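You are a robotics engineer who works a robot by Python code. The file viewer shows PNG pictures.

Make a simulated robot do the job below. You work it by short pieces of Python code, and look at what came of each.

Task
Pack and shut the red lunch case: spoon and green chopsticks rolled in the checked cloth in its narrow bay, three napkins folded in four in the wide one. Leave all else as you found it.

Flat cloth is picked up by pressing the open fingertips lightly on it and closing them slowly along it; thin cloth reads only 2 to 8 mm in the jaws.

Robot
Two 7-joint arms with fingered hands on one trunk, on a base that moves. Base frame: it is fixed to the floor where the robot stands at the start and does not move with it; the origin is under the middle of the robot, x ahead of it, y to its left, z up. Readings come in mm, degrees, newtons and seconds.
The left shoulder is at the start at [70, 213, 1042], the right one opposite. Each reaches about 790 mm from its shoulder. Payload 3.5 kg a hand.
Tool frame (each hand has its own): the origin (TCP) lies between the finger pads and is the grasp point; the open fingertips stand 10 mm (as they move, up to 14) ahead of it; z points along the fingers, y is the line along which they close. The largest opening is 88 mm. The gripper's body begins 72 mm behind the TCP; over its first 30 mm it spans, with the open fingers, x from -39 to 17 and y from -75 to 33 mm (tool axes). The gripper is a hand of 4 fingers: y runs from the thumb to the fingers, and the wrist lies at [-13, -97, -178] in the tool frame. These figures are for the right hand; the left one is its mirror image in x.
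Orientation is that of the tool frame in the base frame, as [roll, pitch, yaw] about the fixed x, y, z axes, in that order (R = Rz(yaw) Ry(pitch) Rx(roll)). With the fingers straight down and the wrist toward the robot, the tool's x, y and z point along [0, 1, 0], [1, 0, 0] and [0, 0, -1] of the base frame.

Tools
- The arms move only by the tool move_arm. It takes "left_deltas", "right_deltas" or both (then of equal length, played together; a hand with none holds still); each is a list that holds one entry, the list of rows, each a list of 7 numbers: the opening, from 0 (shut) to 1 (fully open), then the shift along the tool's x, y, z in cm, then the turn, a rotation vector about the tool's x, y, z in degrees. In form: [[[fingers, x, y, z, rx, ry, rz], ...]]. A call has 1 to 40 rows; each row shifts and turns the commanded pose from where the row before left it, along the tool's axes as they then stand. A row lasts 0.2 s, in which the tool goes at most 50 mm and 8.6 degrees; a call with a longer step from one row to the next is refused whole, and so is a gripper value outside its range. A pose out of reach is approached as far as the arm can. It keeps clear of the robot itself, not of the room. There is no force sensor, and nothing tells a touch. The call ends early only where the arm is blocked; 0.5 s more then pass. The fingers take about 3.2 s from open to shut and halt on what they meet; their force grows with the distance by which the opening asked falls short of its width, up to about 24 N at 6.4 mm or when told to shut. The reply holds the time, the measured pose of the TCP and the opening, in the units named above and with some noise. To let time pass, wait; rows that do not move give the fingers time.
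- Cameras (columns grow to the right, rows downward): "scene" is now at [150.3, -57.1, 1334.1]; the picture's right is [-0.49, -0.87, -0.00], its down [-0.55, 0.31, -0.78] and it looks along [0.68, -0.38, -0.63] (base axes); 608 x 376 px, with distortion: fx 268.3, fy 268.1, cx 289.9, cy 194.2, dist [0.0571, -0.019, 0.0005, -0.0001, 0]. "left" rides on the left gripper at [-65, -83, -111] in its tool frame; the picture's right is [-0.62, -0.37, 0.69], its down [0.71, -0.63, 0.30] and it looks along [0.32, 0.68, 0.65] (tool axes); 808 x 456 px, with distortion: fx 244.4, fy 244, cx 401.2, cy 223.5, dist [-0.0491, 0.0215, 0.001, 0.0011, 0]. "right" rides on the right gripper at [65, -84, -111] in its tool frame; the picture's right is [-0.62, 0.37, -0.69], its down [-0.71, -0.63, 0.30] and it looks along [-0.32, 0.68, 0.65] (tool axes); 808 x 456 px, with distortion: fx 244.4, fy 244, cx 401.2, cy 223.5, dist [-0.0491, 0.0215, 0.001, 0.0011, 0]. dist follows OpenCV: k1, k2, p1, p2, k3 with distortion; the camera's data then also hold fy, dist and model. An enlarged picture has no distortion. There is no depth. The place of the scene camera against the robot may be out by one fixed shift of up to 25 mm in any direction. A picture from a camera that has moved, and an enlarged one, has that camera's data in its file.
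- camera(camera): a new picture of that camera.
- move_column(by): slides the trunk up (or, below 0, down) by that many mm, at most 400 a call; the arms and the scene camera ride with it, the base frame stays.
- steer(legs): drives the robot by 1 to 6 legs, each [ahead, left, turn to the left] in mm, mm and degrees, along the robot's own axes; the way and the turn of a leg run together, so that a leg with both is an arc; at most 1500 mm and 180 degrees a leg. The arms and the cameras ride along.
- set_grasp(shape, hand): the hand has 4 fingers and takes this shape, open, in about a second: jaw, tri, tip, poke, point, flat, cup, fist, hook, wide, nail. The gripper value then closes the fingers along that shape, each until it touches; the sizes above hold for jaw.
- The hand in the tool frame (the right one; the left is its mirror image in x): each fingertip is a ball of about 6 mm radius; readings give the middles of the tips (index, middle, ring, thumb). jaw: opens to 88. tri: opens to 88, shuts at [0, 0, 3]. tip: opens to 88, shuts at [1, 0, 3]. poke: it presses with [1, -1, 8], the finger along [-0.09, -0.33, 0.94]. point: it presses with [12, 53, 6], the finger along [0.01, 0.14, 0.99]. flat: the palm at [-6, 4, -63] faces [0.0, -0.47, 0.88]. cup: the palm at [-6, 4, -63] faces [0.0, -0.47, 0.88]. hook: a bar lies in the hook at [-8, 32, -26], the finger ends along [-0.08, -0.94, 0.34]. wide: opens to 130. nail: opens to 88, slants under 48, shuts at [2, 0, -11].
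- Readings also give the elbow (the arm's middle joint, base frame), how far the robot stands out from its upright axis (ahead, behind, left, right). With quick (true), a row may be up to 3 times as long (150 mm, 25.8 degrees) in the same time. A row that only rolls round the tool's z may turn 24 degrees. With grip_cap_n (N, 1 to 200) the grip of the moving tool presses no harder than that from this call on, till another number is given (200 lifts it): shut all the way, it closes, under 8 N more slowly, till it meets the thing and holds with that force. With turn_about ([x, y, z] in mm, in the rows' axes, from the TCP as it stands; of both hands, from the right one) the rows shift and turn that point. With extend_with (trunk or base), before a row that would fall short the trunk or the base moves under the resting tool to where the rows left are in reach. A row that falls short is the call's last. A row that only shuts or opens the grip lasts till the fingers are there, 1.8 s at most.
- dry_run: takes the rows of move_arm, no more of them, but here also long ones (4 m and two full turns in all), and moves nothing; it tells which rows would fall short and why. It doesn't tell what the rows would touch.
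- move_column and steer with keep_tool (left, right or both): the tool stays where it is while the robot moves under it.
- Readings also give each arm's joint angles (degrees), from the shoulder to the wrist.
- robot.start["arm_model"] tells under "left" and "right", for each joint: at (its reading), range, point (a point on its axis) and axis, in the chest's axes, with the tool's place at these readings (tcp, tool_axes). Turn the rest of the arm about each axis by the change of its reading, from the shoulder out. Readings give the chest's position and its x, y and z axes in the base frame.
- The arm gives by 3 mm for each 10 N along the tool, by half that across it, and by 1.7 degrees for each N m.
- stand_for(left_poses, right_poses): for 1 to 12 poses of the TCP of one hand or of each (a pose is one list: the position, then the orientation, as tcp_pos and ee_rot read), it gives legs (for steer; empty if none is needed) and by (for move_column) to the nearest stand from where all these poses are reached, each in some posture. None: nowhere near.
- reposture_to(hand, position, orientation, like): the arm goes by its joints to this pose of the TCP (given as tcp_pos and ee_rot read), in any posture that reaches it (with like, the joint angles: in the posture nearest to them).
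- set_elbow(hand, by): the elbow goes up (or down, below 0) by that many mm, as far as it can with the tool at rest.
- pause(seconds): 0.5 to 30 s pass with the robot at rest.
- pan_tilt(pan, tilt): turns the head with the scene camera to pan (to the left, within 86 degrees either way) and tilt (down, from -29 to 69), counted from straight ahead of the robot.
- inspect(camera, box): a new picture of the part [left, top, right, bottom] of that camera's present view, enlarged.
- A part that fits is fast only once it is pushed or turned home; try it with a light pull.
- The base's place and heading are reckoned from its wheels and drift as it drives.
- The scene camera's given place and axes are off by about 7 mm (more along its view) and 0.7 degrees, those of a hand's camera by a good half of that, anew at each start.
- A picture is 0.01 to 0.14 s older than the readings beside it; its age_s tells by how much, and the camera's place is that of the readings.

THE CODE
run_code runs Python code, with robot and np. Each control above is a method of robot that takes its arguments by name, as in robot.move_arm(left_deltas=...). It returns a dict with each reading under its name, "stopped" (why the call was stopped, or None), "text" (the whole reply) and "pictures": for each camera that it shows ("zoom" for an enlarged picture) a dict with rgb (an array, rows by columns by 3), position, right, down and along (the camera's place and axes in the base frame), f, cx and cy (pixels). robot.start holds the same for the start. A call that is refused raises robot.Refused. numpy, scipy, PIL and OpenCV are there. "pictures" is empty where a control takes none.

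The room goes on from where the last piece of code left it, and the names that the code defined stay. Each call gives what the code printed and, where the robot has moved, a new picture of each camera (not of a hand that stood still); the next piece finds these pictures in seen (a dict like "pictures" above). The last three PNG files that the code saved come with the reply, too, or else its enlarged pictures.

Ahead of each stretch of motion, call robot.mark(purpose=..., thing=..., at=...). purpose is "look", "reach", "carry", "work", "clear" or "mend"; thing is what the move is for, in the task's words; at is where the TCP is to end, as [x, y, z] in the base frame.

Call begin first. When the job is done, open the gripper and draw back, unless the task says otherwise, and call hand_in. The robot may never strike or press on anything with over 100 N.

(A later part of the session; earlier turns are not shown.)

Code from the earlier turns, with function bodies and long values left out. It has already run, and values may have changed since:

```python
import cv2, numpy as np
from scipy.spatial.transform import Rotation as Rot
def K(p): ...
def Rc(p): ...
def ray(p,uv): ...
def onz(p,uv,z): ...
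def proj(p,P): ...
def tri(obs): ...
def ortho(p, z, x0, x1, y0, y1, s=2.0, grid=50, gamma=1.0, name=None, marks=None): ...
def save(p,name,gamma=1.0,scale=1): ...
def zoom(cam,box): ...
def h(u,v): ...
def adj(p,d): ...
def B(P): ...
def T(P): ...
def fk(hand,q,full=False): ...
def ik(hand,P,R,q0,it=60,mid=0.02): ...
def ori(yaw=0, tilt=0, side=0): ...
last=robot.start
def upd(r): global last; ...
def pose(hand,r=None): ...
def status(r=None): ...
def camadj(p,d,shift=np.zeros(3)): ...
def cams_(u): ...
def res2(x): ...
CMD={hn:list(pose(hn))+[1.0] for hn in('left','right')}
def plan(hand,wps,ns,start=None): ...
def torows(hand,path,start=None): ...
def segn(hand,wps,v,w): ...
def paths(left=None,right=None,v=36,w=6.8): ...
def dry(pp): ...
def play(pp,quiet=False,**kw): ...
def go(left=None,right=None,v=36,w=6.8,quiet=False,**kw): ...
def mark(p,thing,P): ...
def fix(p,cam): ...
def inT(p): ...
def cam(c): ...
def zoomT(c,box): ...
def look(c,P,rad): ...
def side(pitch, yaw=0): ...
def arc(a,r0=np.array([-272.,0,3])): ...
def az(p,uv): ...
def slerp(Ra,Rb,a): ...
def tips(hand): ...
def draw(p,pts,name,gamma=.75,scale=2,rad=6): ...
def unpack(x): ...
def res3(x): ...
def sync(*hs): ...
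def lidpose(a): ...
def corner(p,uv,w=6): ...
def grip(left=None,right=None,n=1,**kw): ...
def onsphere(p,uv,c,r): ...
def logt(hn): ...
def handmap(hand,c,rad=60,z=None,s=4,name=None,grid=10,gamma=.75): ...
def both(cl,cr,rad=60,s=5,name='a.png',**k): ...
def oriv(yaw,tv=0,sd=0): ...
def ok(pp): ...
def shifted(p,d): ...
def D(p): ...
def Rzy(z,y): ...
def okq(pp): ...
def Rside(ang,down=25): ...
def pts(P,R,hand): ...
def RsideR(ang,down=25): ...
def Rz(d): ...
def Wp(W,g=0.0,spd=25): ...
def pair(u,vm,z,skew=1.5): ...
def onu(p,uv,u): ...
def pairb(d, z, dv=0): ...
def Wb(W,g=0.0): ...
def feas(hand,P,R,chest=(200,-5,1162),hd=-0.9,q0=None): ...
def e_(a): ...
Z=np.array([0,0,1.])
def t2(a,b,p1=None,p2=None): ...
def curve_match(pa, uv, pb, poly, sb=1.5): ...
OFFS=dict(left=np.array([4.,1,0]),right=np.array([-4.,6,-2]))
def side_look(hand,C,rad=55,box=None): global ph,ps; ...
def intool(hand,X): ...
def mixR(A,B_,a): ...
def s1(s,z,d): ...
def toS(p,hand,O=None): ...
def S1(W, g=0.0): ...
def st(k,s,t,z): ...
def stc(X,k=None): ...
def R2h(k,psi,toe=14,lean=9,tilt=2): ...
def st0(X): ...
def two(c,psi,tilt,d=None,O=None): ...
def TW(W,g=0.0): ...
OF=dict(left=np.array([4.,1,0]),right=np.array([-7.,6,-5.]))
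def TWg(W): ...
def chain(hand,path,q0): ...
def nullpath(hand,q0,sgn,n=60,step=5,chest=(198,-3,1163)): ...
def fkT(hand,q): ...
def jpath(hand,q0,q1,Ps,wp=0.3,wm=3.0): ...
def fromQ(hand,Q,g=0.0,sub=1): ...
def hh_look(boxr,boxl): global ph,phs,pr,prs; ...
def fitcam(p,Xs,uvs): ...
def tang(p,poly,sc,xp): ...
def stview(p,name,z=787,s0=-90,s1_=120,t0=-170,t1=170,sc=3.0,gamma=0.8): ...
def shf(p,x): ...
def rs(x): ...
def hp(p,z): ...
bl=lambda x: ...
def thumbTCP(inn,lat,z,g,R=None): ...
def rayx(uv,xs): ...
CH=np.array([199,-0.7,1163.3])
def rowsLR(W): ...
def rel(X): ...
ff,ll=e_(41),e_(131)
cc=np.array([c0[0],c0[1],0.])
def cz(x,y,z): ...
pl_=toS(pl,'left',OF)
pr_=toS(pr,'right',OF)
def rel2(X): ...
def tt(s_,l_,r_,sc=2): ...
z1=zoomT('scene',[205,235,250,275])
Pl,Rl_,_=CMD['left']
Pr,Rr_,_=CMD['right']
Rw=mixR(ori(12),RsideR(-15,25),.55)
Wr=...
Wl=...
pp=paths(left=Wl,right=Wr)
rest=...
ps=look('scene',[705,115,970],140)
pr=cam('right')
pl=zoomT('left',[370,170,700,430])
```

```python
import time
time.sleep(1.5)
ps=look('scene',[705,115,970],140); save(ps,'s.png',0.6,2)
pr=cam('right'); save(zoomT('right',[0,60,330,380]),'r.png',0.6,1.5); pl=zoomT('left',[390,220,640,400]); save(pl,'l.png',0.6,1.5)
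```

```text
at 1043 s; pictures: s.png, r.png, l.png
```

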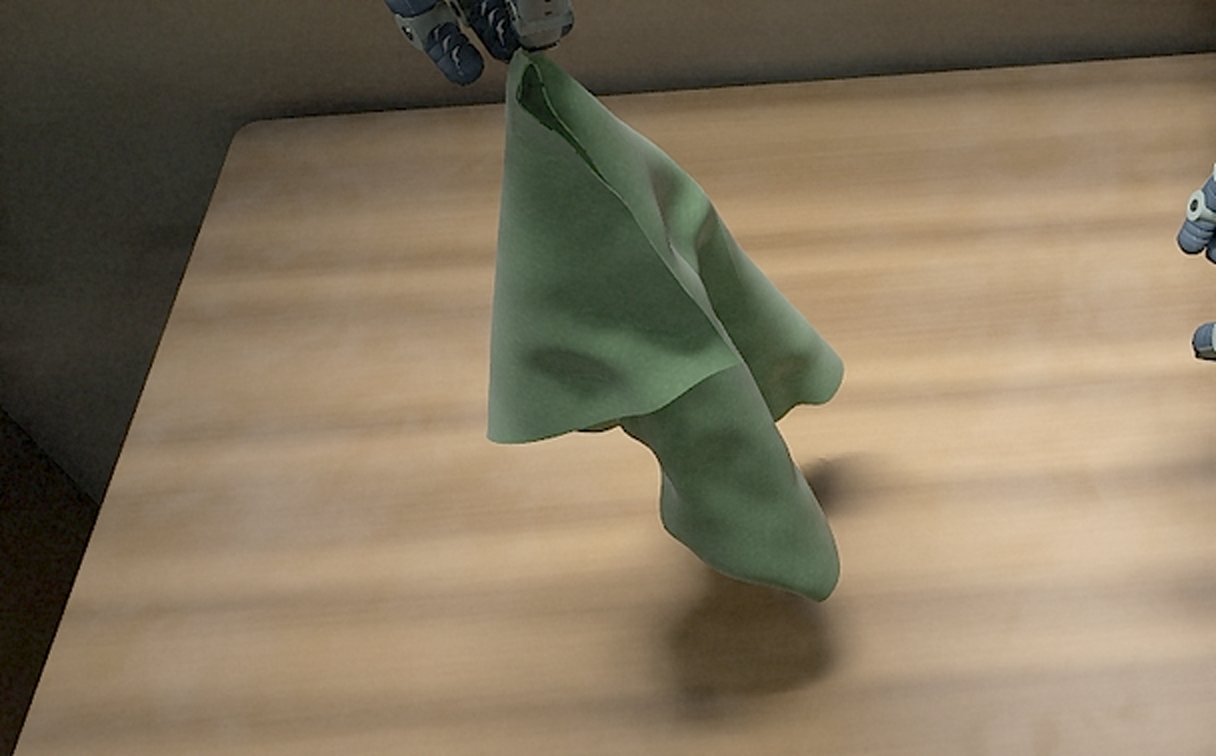

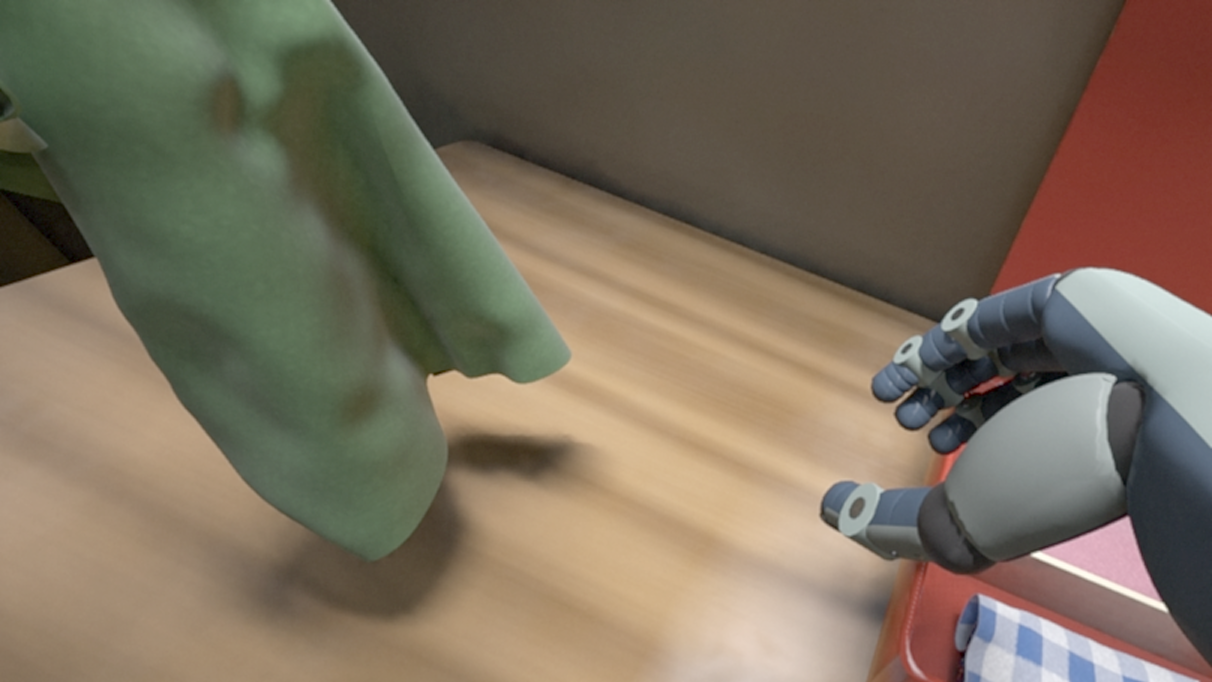

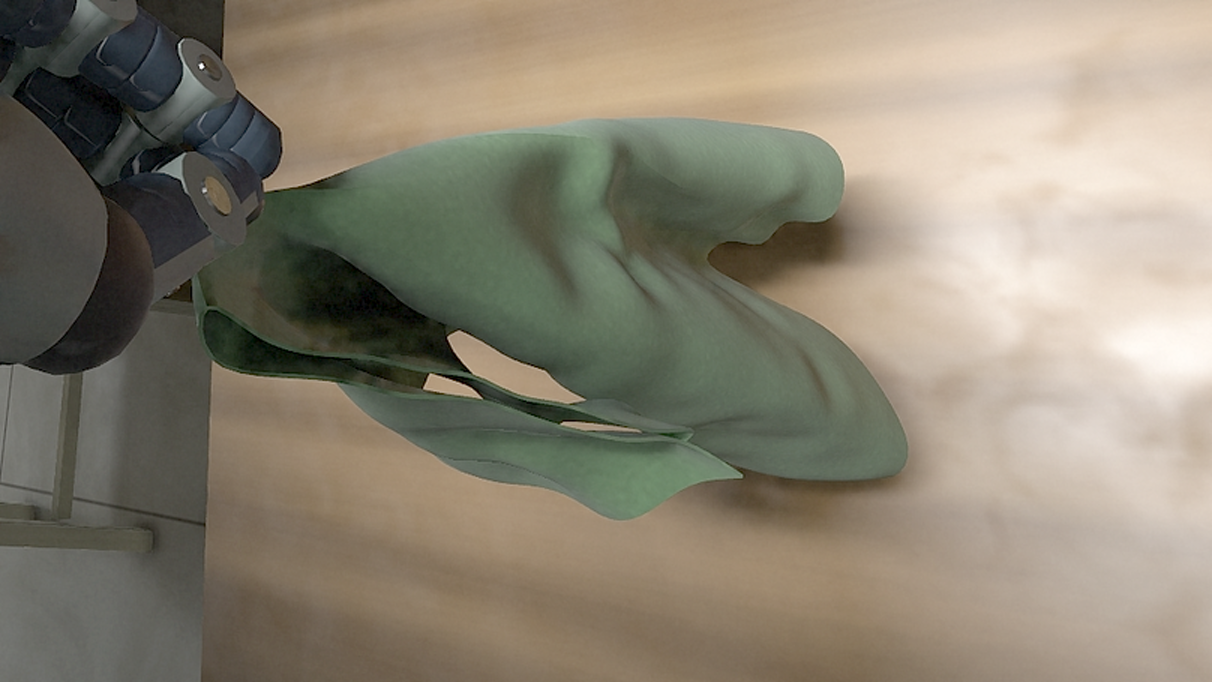

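```python
pr=zoomT('right',[0,60,330,380])
pl_=toS(pl,'left',OF); pr_=toS(pr,'right',OFFS)
Pp=pose('left')[0]-OF['left']
for nm,x in dict(C2=((738,366),(742,476),None),lobeA=((822,601),(905,462),(375,559)),lobeB=((838,392),(840,205),(560,368)),notchB=((800,405),(785,226),(498,374)),valley=((778,420),(712,255),(435,374)),top=((535,62),(212,312),None),C2w=((655,412),(625,520),None)).items():
    r_=tt(*x); print(nm,r_,(r_[0]-Pp).round(0),np.linalg.norm(r_[0]-Pp).round(0))
for z in (960,975,990,1000): print(z,(onz(ps,np.array([490,440])/2,z)-Pp).round(0),np.linalg.norm(onz(ps,np.array([490,440])/2,z)-Pp))
print(ps['position'],pl_['position'],pr_['position'])
```

```text
C2 (array([660.5,  80.3, 998. ]), [1.5, 1.5]) [ -40.  -35. -112.] 124.0
lobeA (array([657.9,  78.4, 840.7]), [3.7, 4.7, 1.9]) [ -42.  -37. -269.] 275.0
lobeB (array([736.3,  71.5, 870. ]), [2.5, 3.2, 5.0]) [  36.  -44. -240.] 246.0
notchB (array([727.5,  87.4, 871.3]), [1.6, 0.5, 1.5]) [  27.  -28. -239.] 242.0
valley (array([716.7, 101.4, 877.3]), [6.5, 6.5, 4.5]) [  17.  -14. -232.] 233.0
top (array([ 681.8,  112.3, 1116.5]), [0.3, 0.3]) [-18.  -3.   7.] 20.0
C2w (array([649.6, 106.2, 991.8]), [1.9, 1.9]) [ -50.   -9. -118.] 129.0
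960 [ -34.   57. -150.] 163.6705367380141
975 [ -44.   50. -135.] 150.3814266282538
990 [ -54.   44. -120.] 138.46107162110388
1000 [ -60.   40. -110.] 131.4603507922763
[ 345.9  -31.7 1440.9] [ 672.3   22.2 1216.6] [ 622.2  -79.1 1061. ]
at 1043 s; pictures: 1780_zoom.png
```

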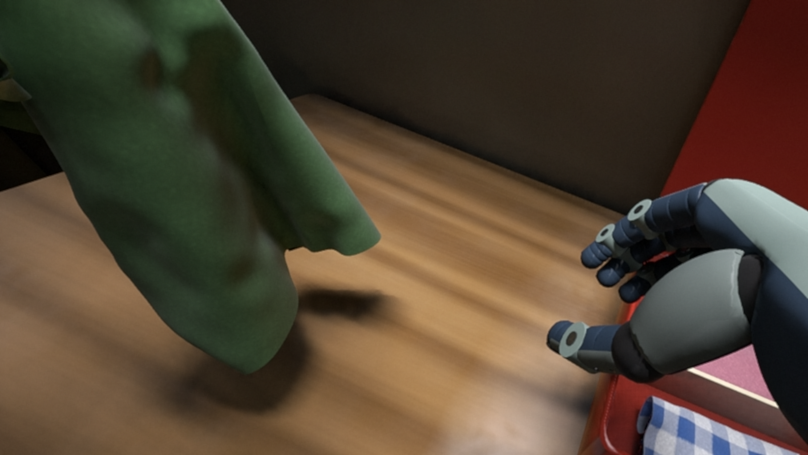

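```python
A_=np.array([658,78,860.])
ps=look('scene',A_+[0,10,0],45); save(ps,'s.png',0.6,2)
pr=zoomT('right',[60,200,260,345]); save(pr,'r.png',0.6,1.5)
pl=zoomT('left',[520,290,620,365]); save(pl,'l.png',0.6,1.5)
```

```text
at 1043 s; pictures: s.png, r.png, l.png
```

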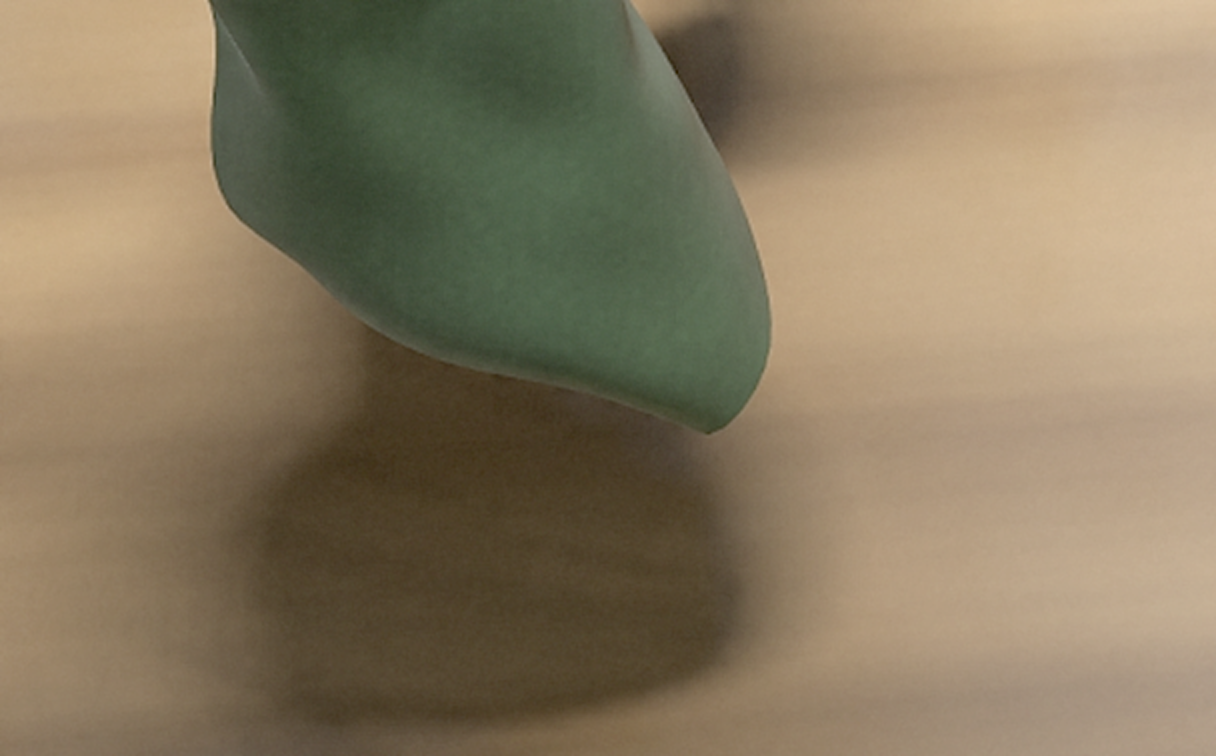

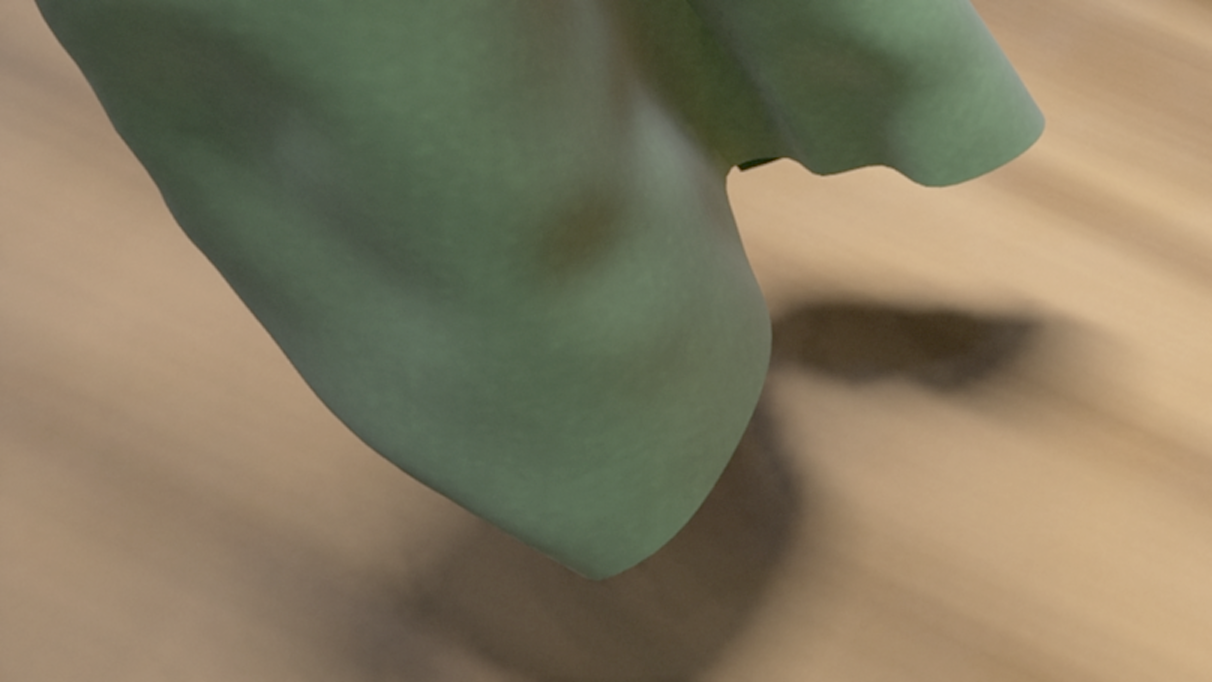

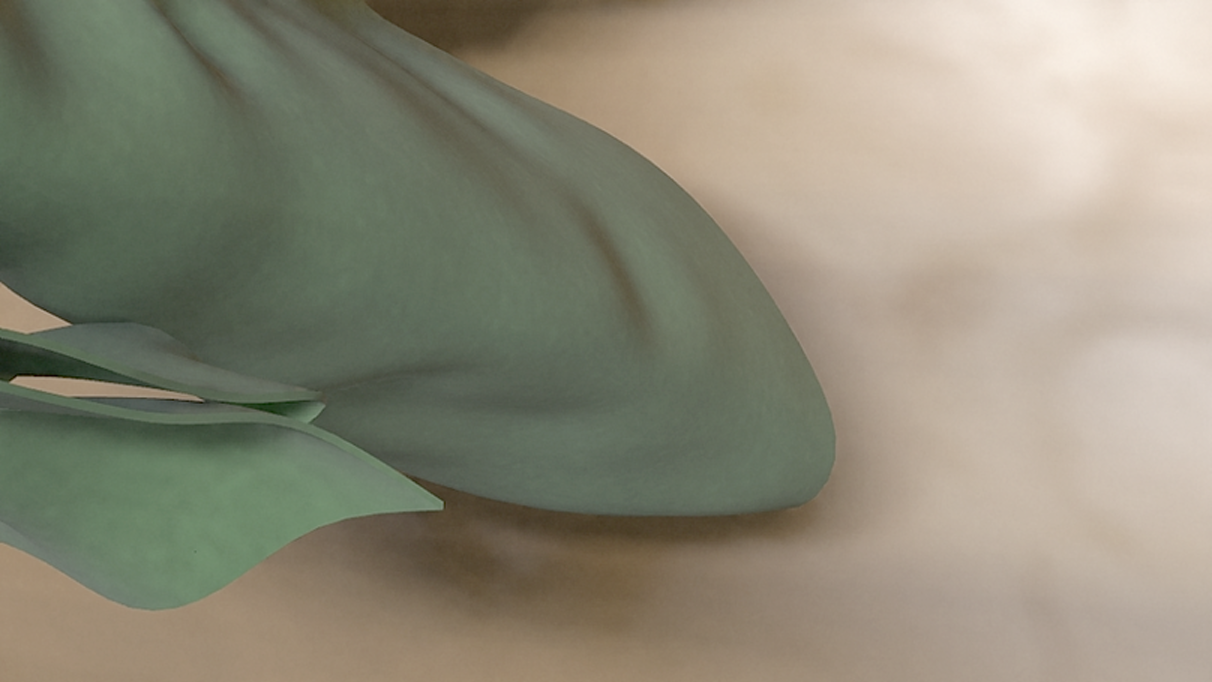

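```python
pl_=toS(pl,'left',OF); pr_=toS(pr,'right',OFFS)
print(tt((710,433),None,(598,579)), tt((710,433),(800,506),(598,579)))
X0=tt((710,433),None,(598,579))[0]
pL=[(598,579),(520,538),(400,468),(330,405),(190,240),(110,120)]; pR=[(598,579),(640,560),(690,520),(740,440),(770,350),(762,285),(727,190)]
for uv in [(650,410),(600,392),(450,365),(360,320),(240,215)]: 
    x,e=curve_match(ps,np.array(uv)/2,pr_,pL); print('L',(x-X0).round(0),e)
for uv in [(740,412),(765,365),(770,300),(745,215),(700,120)]: 
    x,e=curve_match(ps,np.array(uv)/2,pr_,pR); print('R',(x-X0).round(0),e)
for ang,dn in [(-30,22),(-15,22),(0,22),(15,22),(30,22),(-30,35),(0,35)]:
    print(ang,dn,[feas('right',np.array([660,80,z]),RsideR(ang,dn),CH,q0=np.array(last['right_joint angles'],float)) for z in (860,920)])
```

```text
(array([656.3,  81.9, 840.1]), [1.8, 1.8]) (array([655.6,  79.8, 842.4]), [2.8, 2.0, 1.3])
L [-3.  5. 17.] 0.7
L [-4. 10. 24.] 0.4
L [-2. 27. 30.] 0.7
L [ 1. 36. 38.] 1.4
L [ 5. 46. 58.] 0.8
R [ 6. -2. -3.] 0.6
R [ 9. -6.  2.] 0.3
R [16. -7.  7.] 0.7
R [26. -4. 11.] 0.4
R [37.  1. 16.] 0.4
-30 22 [([90, -6, 25, 106, -46, 82, 2], 0, 0, 17), ([96, 2, 36, 117, -33, 82, 3], 0, 0, 25)]
-15 22 [([66, 23, 57, 106, -44, 44, -42], 0, 0, 38), ([78, 24, 55, 116, -39, 52, -35], 0, 0, 28)]
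0 22 [([74, 26, 53, 102, -32, 25, -31], 0, 0, 42), ([84, 29, 53, 112, -26, 30, -25], 0, 0, 32)]
15 22 [([77, 26, 52, 94, -26, 4, -27], 0, 0, 49), ([87, 29, 53, 103, -21, 8, -23], 0, 0, 41)]
30 22 [([78, 23, 54, 82, -21, -18, -26], 0, 0, 46), ([87, 26, 54, 91, -18, -15, -22], 0, 0, 49)]
-30 35 [([80, 12, 58, 111, 4, 77, 5], 0, 0, 33), ([69, 18, 87, 118, 35, 81, 8], 0, 0, 26)]
0 35 [([83, 24, 52, 108, -16, 36, -25], 0, 0, 36), ([93, 26, 55, 115, -6, 38, -15], 0, 0, 29)]
at 1043 s; pictures: none, as the robot has not moved
```

```python
Xc=np.array([656,81,841.]); Rr=RsideR(6,22)
Pgr=Xc+[11,11,17]+OFFS['right']
Ppre=Pgr-46*Rr[:,2]
pp=paths(right=[([692,-20,900],mixR(CMD['right'][1],Rr,.7),0.48,18),(Ppre,Rr,0.55,14)]); print(Pgr,Ppre,len(pp['right']))
if ok(pp):
    mark('reach','green napkin corner',Pgr); play(pp); status()
    ps=look('scene',Xc+[10,0,15],60); save(ps,'s.png',0.6,2)
    pr=zoomT('right',[240,150,520,360]); save(pr,'r.png',0.6,1.5)
    pl=zoomT('left',[500,230,700,380]); save(pl,'l.png',0.6,1.5)
```

```text
[663.  98. 856.] [667.5  55.6 873.2] 10
right at [667.9  56.3 873.5] err [0.4 0.7 0.3] 0.2 deg w 47.6
left [ 703.9  116.3 1110. ] z [0.0, -0.01, -1.0] y [0.82, 0.57, -0.0] w 3.1 jaw q [153.0, 3.0, 43.0, 104.0, 63.0, -22.0, 29.0] elb [ 423.  205. 1418.]
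right [667.9  56.3 873.5] z [-0.09, 0.92, -0.37] y [0.99, 0.1, 0.0] w 47.6 jaw q [80.0, 30.0, 50.0, 102.0, -29.0, 15.0, -28.0] elb [ 519. -347. 1098.]
t 1045.6 stopped None chest [ 199.1   -0.5 1164. ] base [184.6, -45.8, -15.3]
at 1046 s; pictures: scene, right, s.png, r.png, l.png
```

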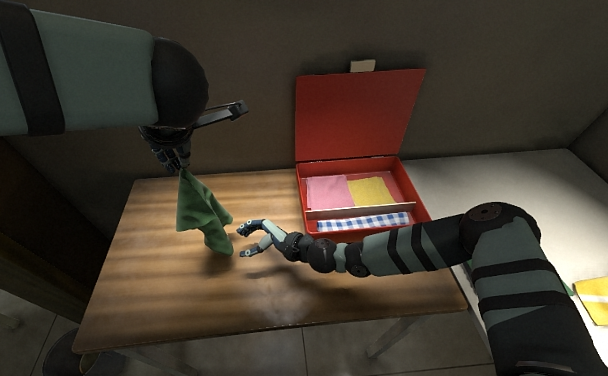

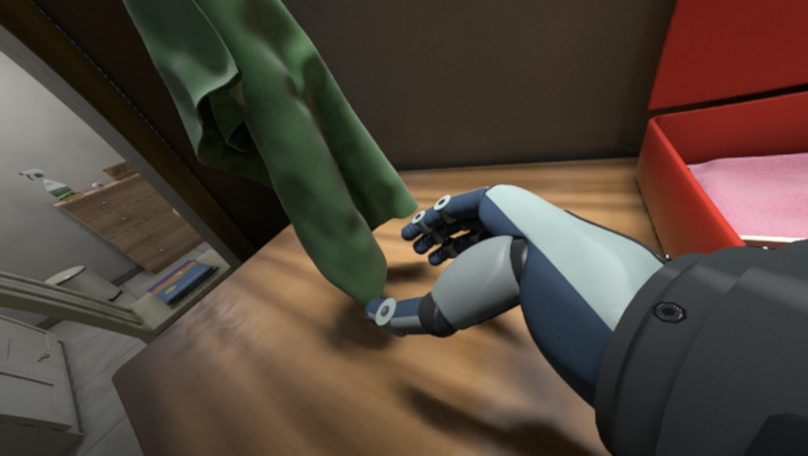

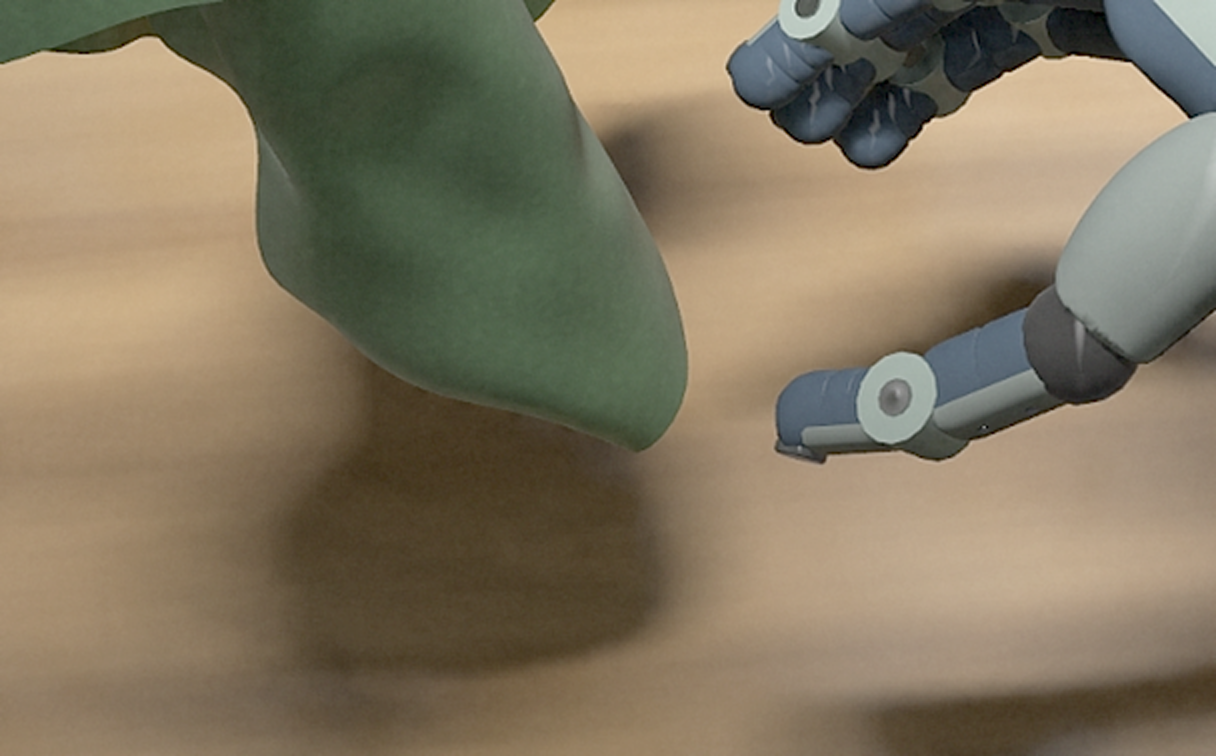

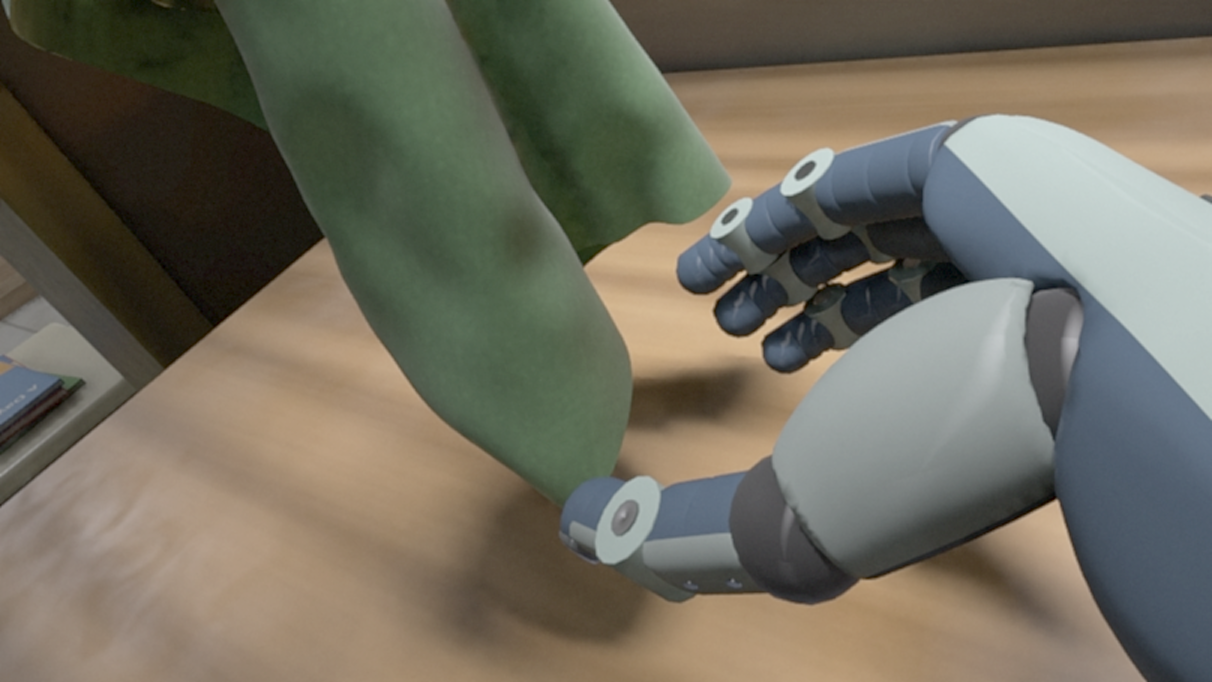

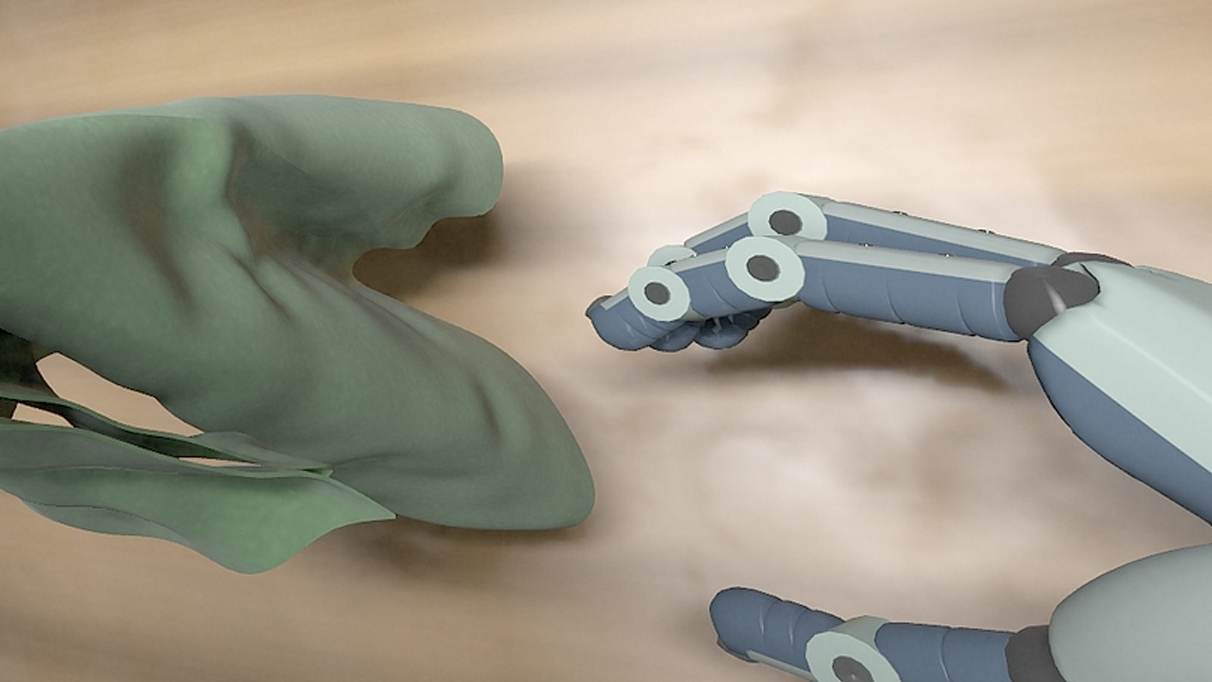

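```python
Pg2=Pgr+[1,0,-2]
mark('reach','green napkin corner',Pg2)
go(right=[(Pg2-20*Rr[:,2],Rr,0.55,10),(Pg2,Rr,0.5,8)])
save(zoomT('right',[280,170,500,340]),'r0.png',0.6,1.5)
go(right=[(Pg2,Rr,0.0,None,9),(Pg2,Rr,0.0,None,2)],grip_cap_n=12)
ps=look('scene',Xc+[10,0,15],60); save(ps,'s.png',0.6,2)
pr=zoomT('right',[280,170,500,340]); save(pr,'r.png',0.6,1.5)
```

```text
right at [664.7  98.5 854. ] err [0.7 0.5 0. ] 0.1 deg w 43.3
right at [664.7  98.4 854.1] err [0.7 0.4 0.1] 0.2 deg w 10.5
at 1051 s; pictures: scene, right, r0.png, s.png, r.png
```

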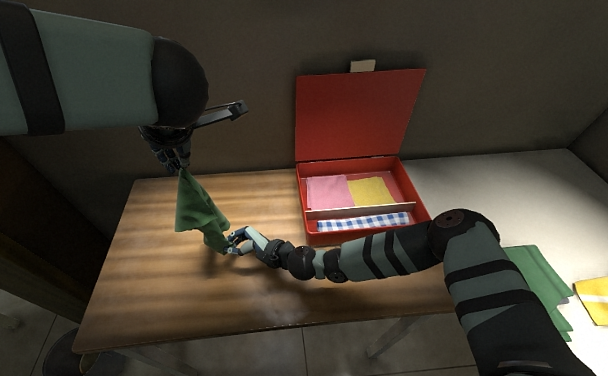

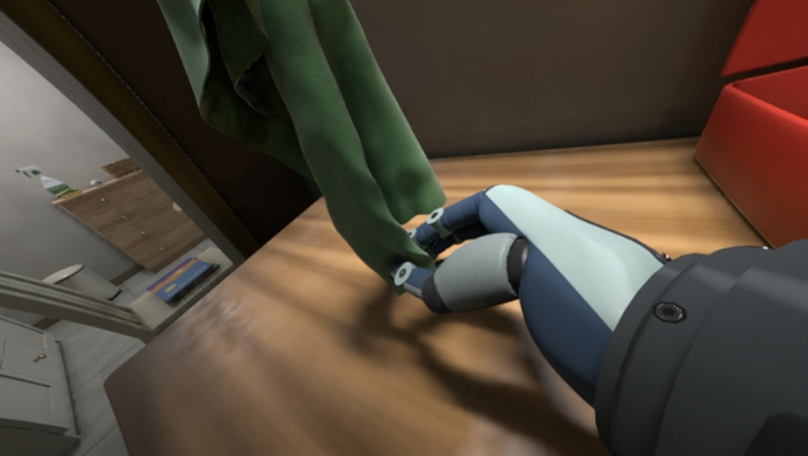

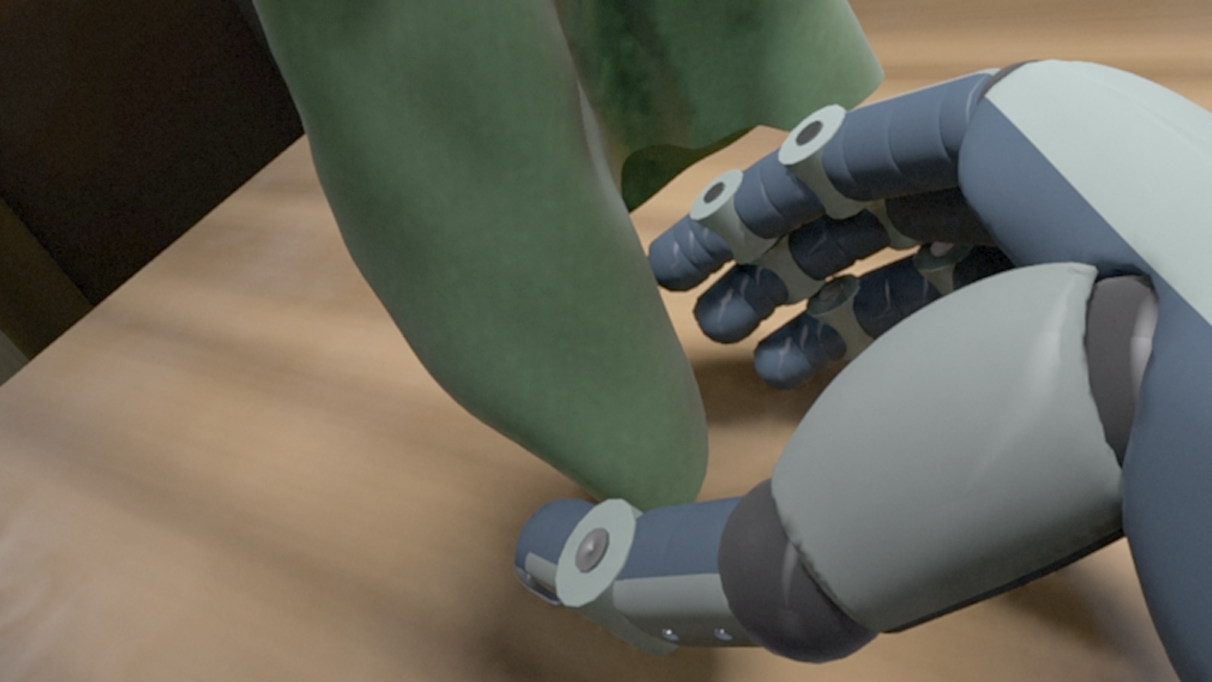

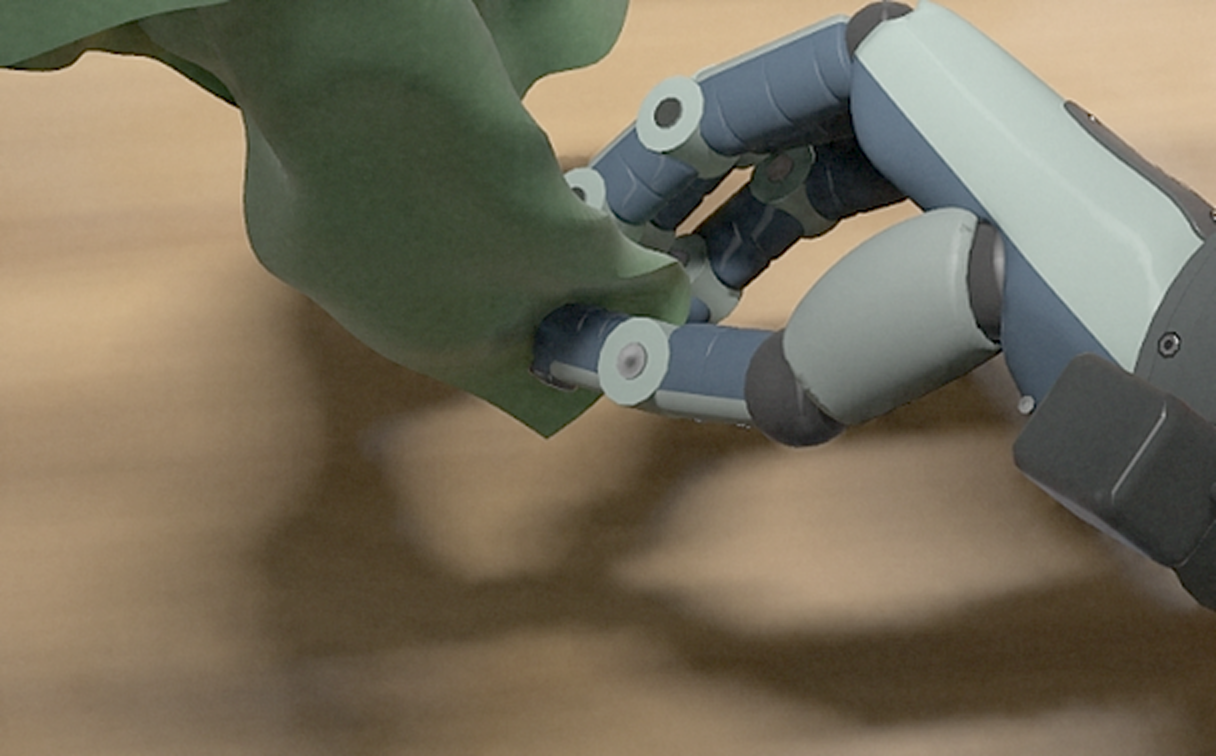

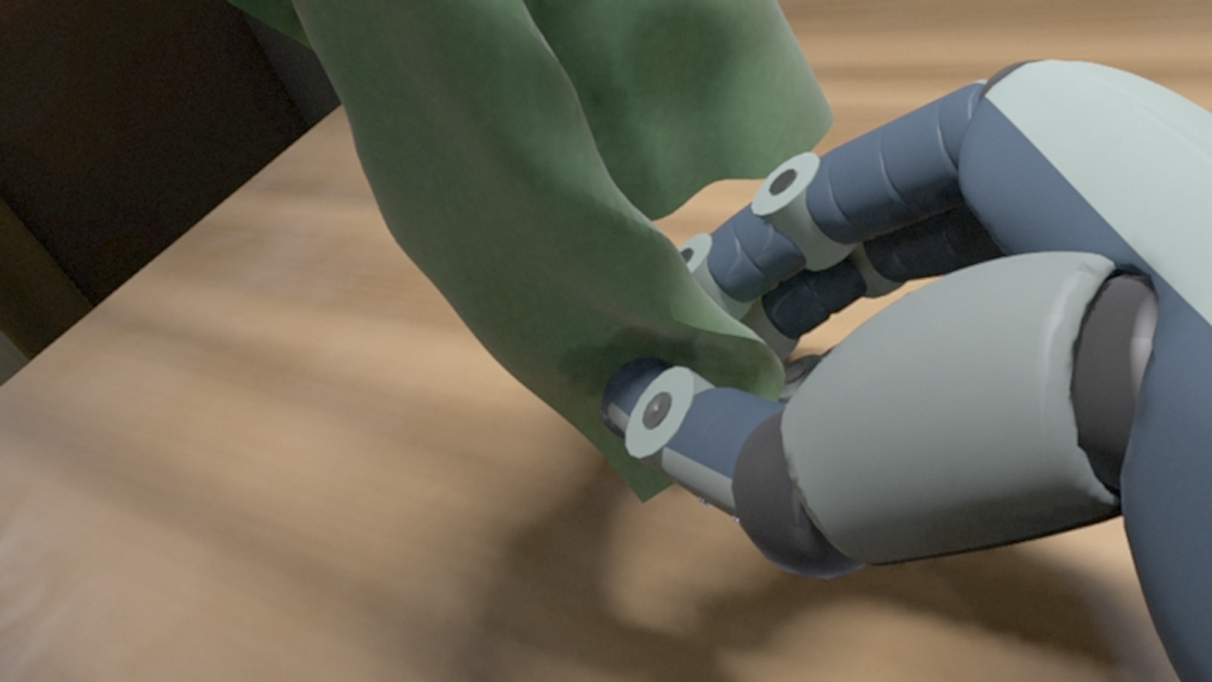

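```python
Pl=CMD['left'][0]; Pr,Rr_,_=CMD['right']
Le=np.array([752,205,1052.]); Re=np.array([760,-32,1046.])
Wl,Wr=[],[]
d0=Pl-Pr; d1=Le-Re; m0=(Pl+Pr)/2; m1=(Le+Re)/2
for fq in (.25,.5,.75,1):
    dv=Rot.from_rotvec(Rot.align_vectors([d1],[d0])[0].as_rotvec()*fq).apply(d0/np.linalg.norm(d0))*(245 if fq<1 else np.linalg.norm(d1))
    m=m0+(m1-m0)*fq
    Wl.append((m+dv/2,ori(35-20*fq),0,22)); Wr.append((m-dv/2,mixR(Rr_,ori(8),fq),0,22))
pp=paths(left=Wl,right=Wr); print(len(pp['left']),[round(np.linalg.norm(a[0]-b[0])) for a,b in zip(pp['left'],pp['right'])],np.linalg.norm(d0))
if ok(pp):
    mark('mend','green napkin',Re); play(pp); upd(robot.pause(seconds=1.5)); status()
    ps=look('scene',[756,88,940],170); save(ps,'s.png',0.6,2)
    pr=cam('right'); save(pr,'r.png',0.7,1.5); pl=cam('left'); save(pl,'l.png',0.7,1.5)
```

```text
14 [253, 247, 245, 244, 245, 245, 245, 247, 247, 245, 241, 237, 236, 237] 259.81916788412667
left at [ 750.8  205.7 1051.7] err [-1.2  0.7 -0.3] 0.1 deg w 3.1
right at [ 760.   -30.8 1046.3] err [-0.   1.2  0.3] 0.2 deg w 10.1
left [ 750.8  205.9 1051.6] z [0.0, 0.0, -1.0] y [0.97, 0.26, 0.0] w 3.1 jaw q [147.0, 20.0, 30.0, 107.0, 45.0, -4.0, 1.0] elb [ 444.  299. 1387.]
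right [ 760.   -30.7 1046.3] z [-0.0, -0.0, -1.0] y [0.99, 0.14, -0.0] w 10.1 jaw q [133.0, 7.0, 52.0, 93.0, 48.0, -5.0, -12.0] elb [ 489. -232. 1353.]
t 1056.9 stopped None chest [ 199.3    0.7 1164.2] base [184.6, -45.8, -15.3]
at 1057 s; pictures: scene, right, left, s.png, r.png, l.png
```

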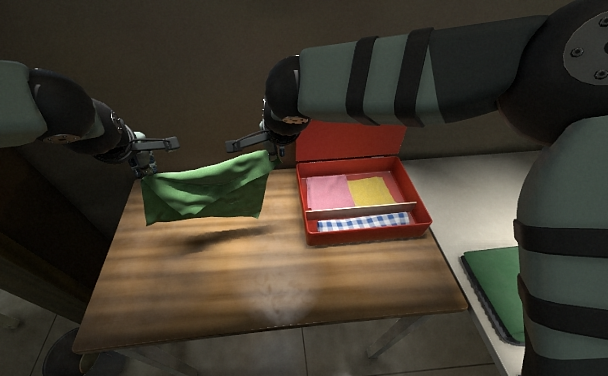

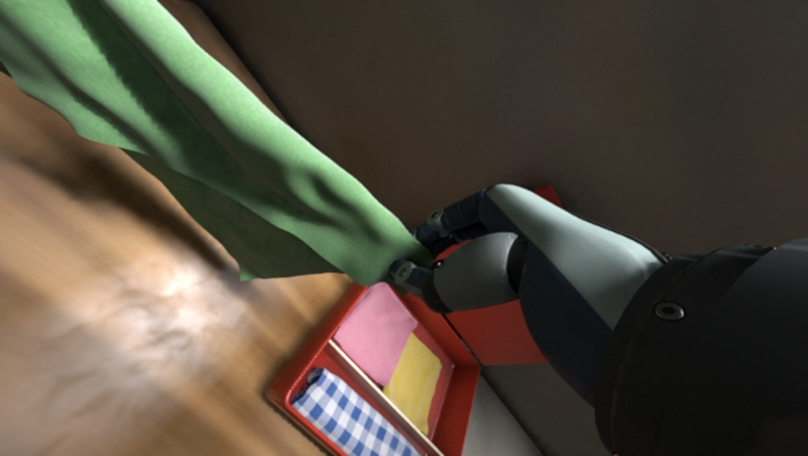

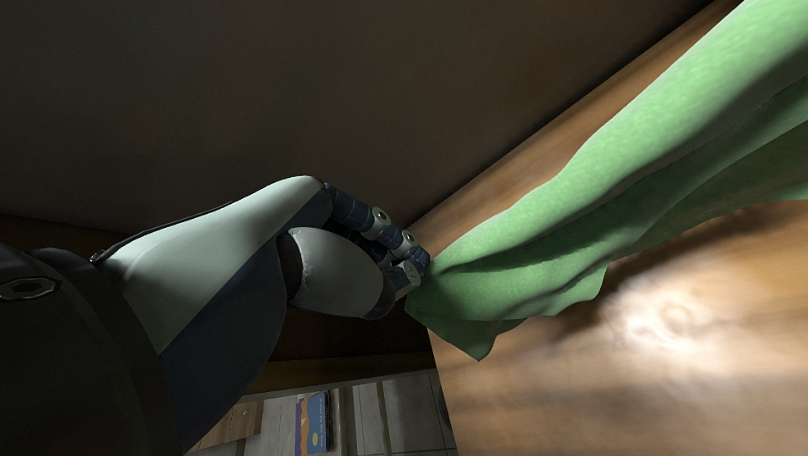

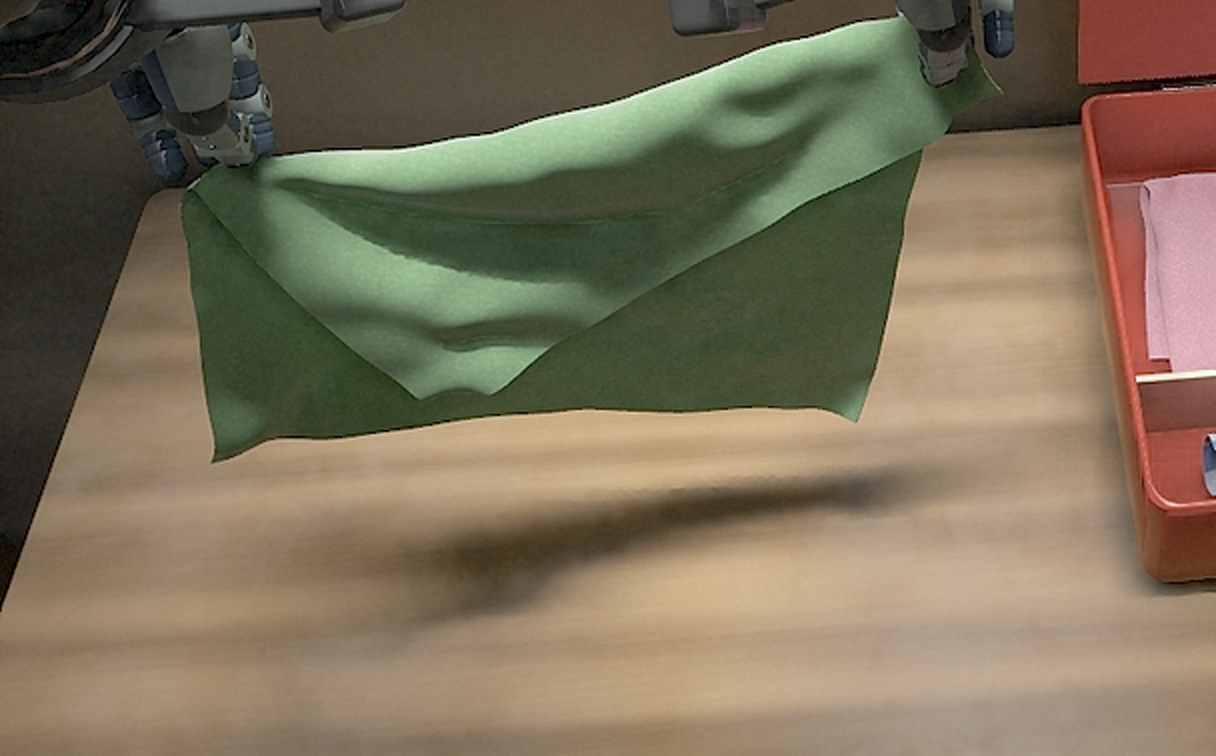

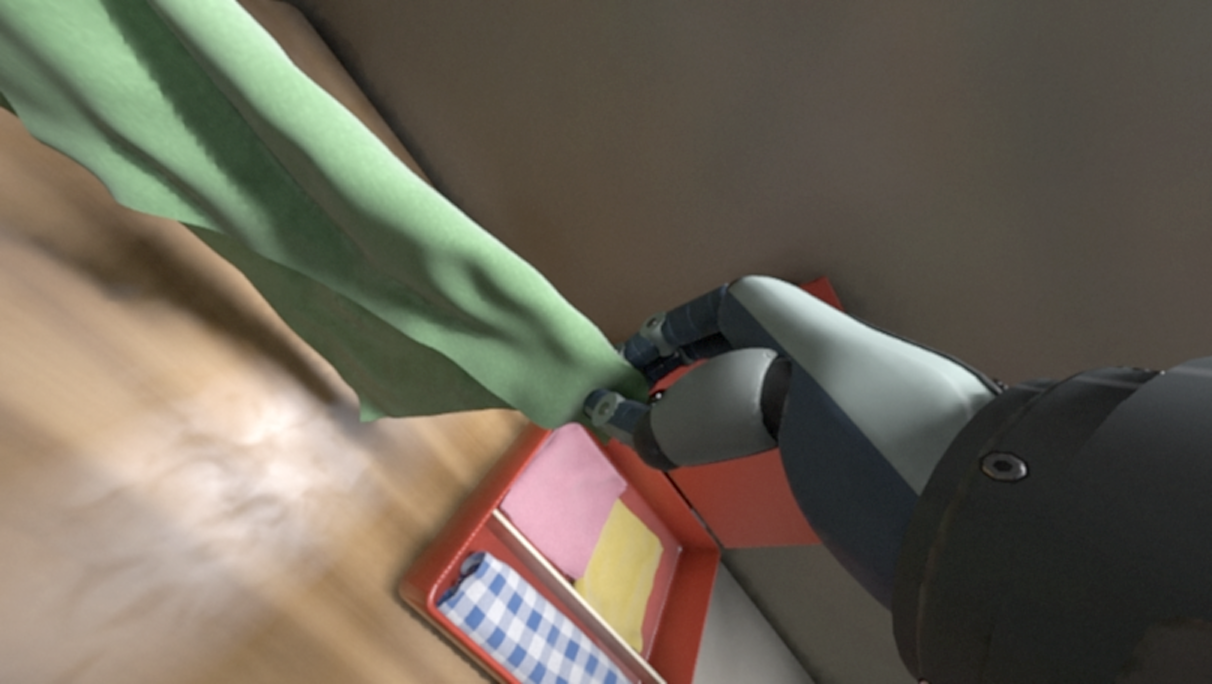

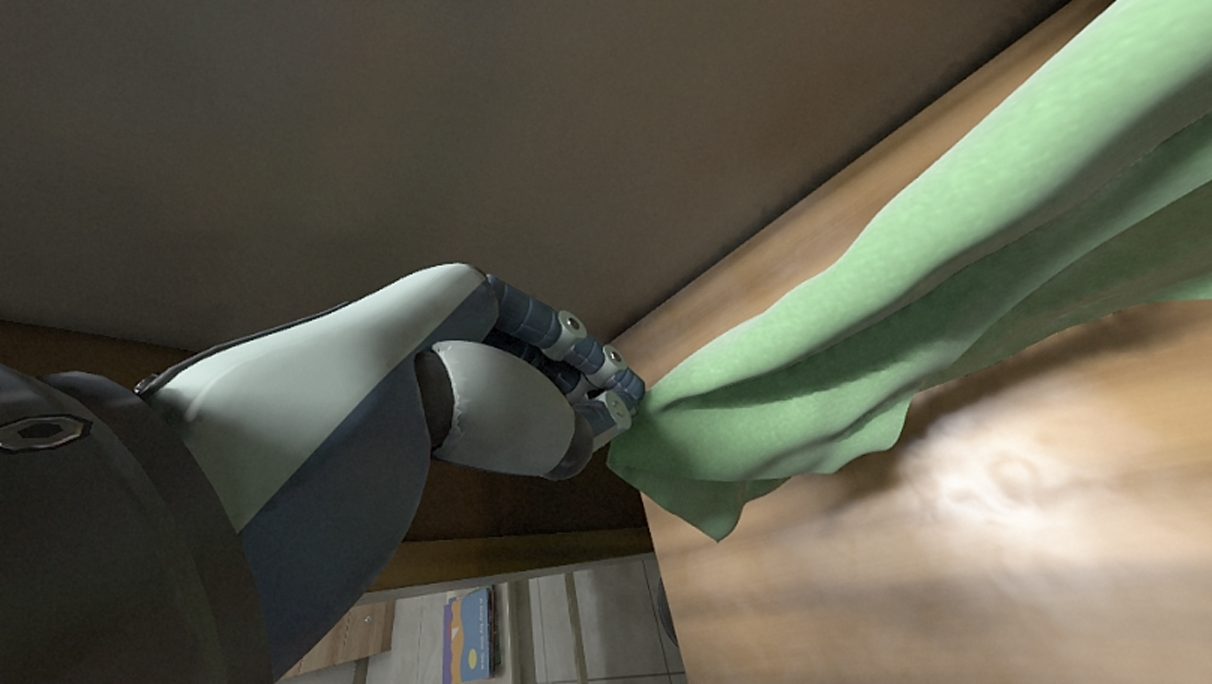

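```python
pl_=toS(pl,'left',OF); pr_=toS(pr,'right',OF)
Cn={}
for nm,x in dict(C4=((857,421),None,(361,420)),C2=((214,461),(718,540),None),C1=((418,398),(832,472),None),Hend=((190,190),(608,462),None)).items():
    r_=tt(*x); print(nm,r_); Cn[nm]=r_[0]
PLs=pose('left')[0]-OF['left']; PRs=pose('right')[0]-OF['right']; print(PLs,PRs)
print(np.linalg.norm(Cn['C4']-Cn['C2']),np.linalg.norm(Cn['C4']-PRs),np.linalg.norm(Cn['C1']-PRs),np.linalg.norm(Cn['C2']-Cn['Hend']),np.linalg.norm(Cn['C1']-Cn['Hend']))
save(look('scene',PRs,45),'s.png',0.6,2); save(zoomT('right',[330,200,480,320]),'r.png',0.6,1.5)
```

```text
C4 (array([744.2,  11.6, 864.2]), [0.4, 0.4])
C2 (array([702.6, 250. , 934.1]), [0.2, 0.2])
C1 (array([714.3, 171.5, 947.7]), [0.4, 0.4])
Hend (array([ 729.2,  216.8, 1053.8]), [0.3, 0.3])
[ 746.8  204.9 1051.6] [ 767.   -36.7 1051.3]
251.92572794212103 194.58510289500165 238.4591043562279 127.05198514230086 116.33961737666189
at 1057 s; pictures: s.png, r.png
```

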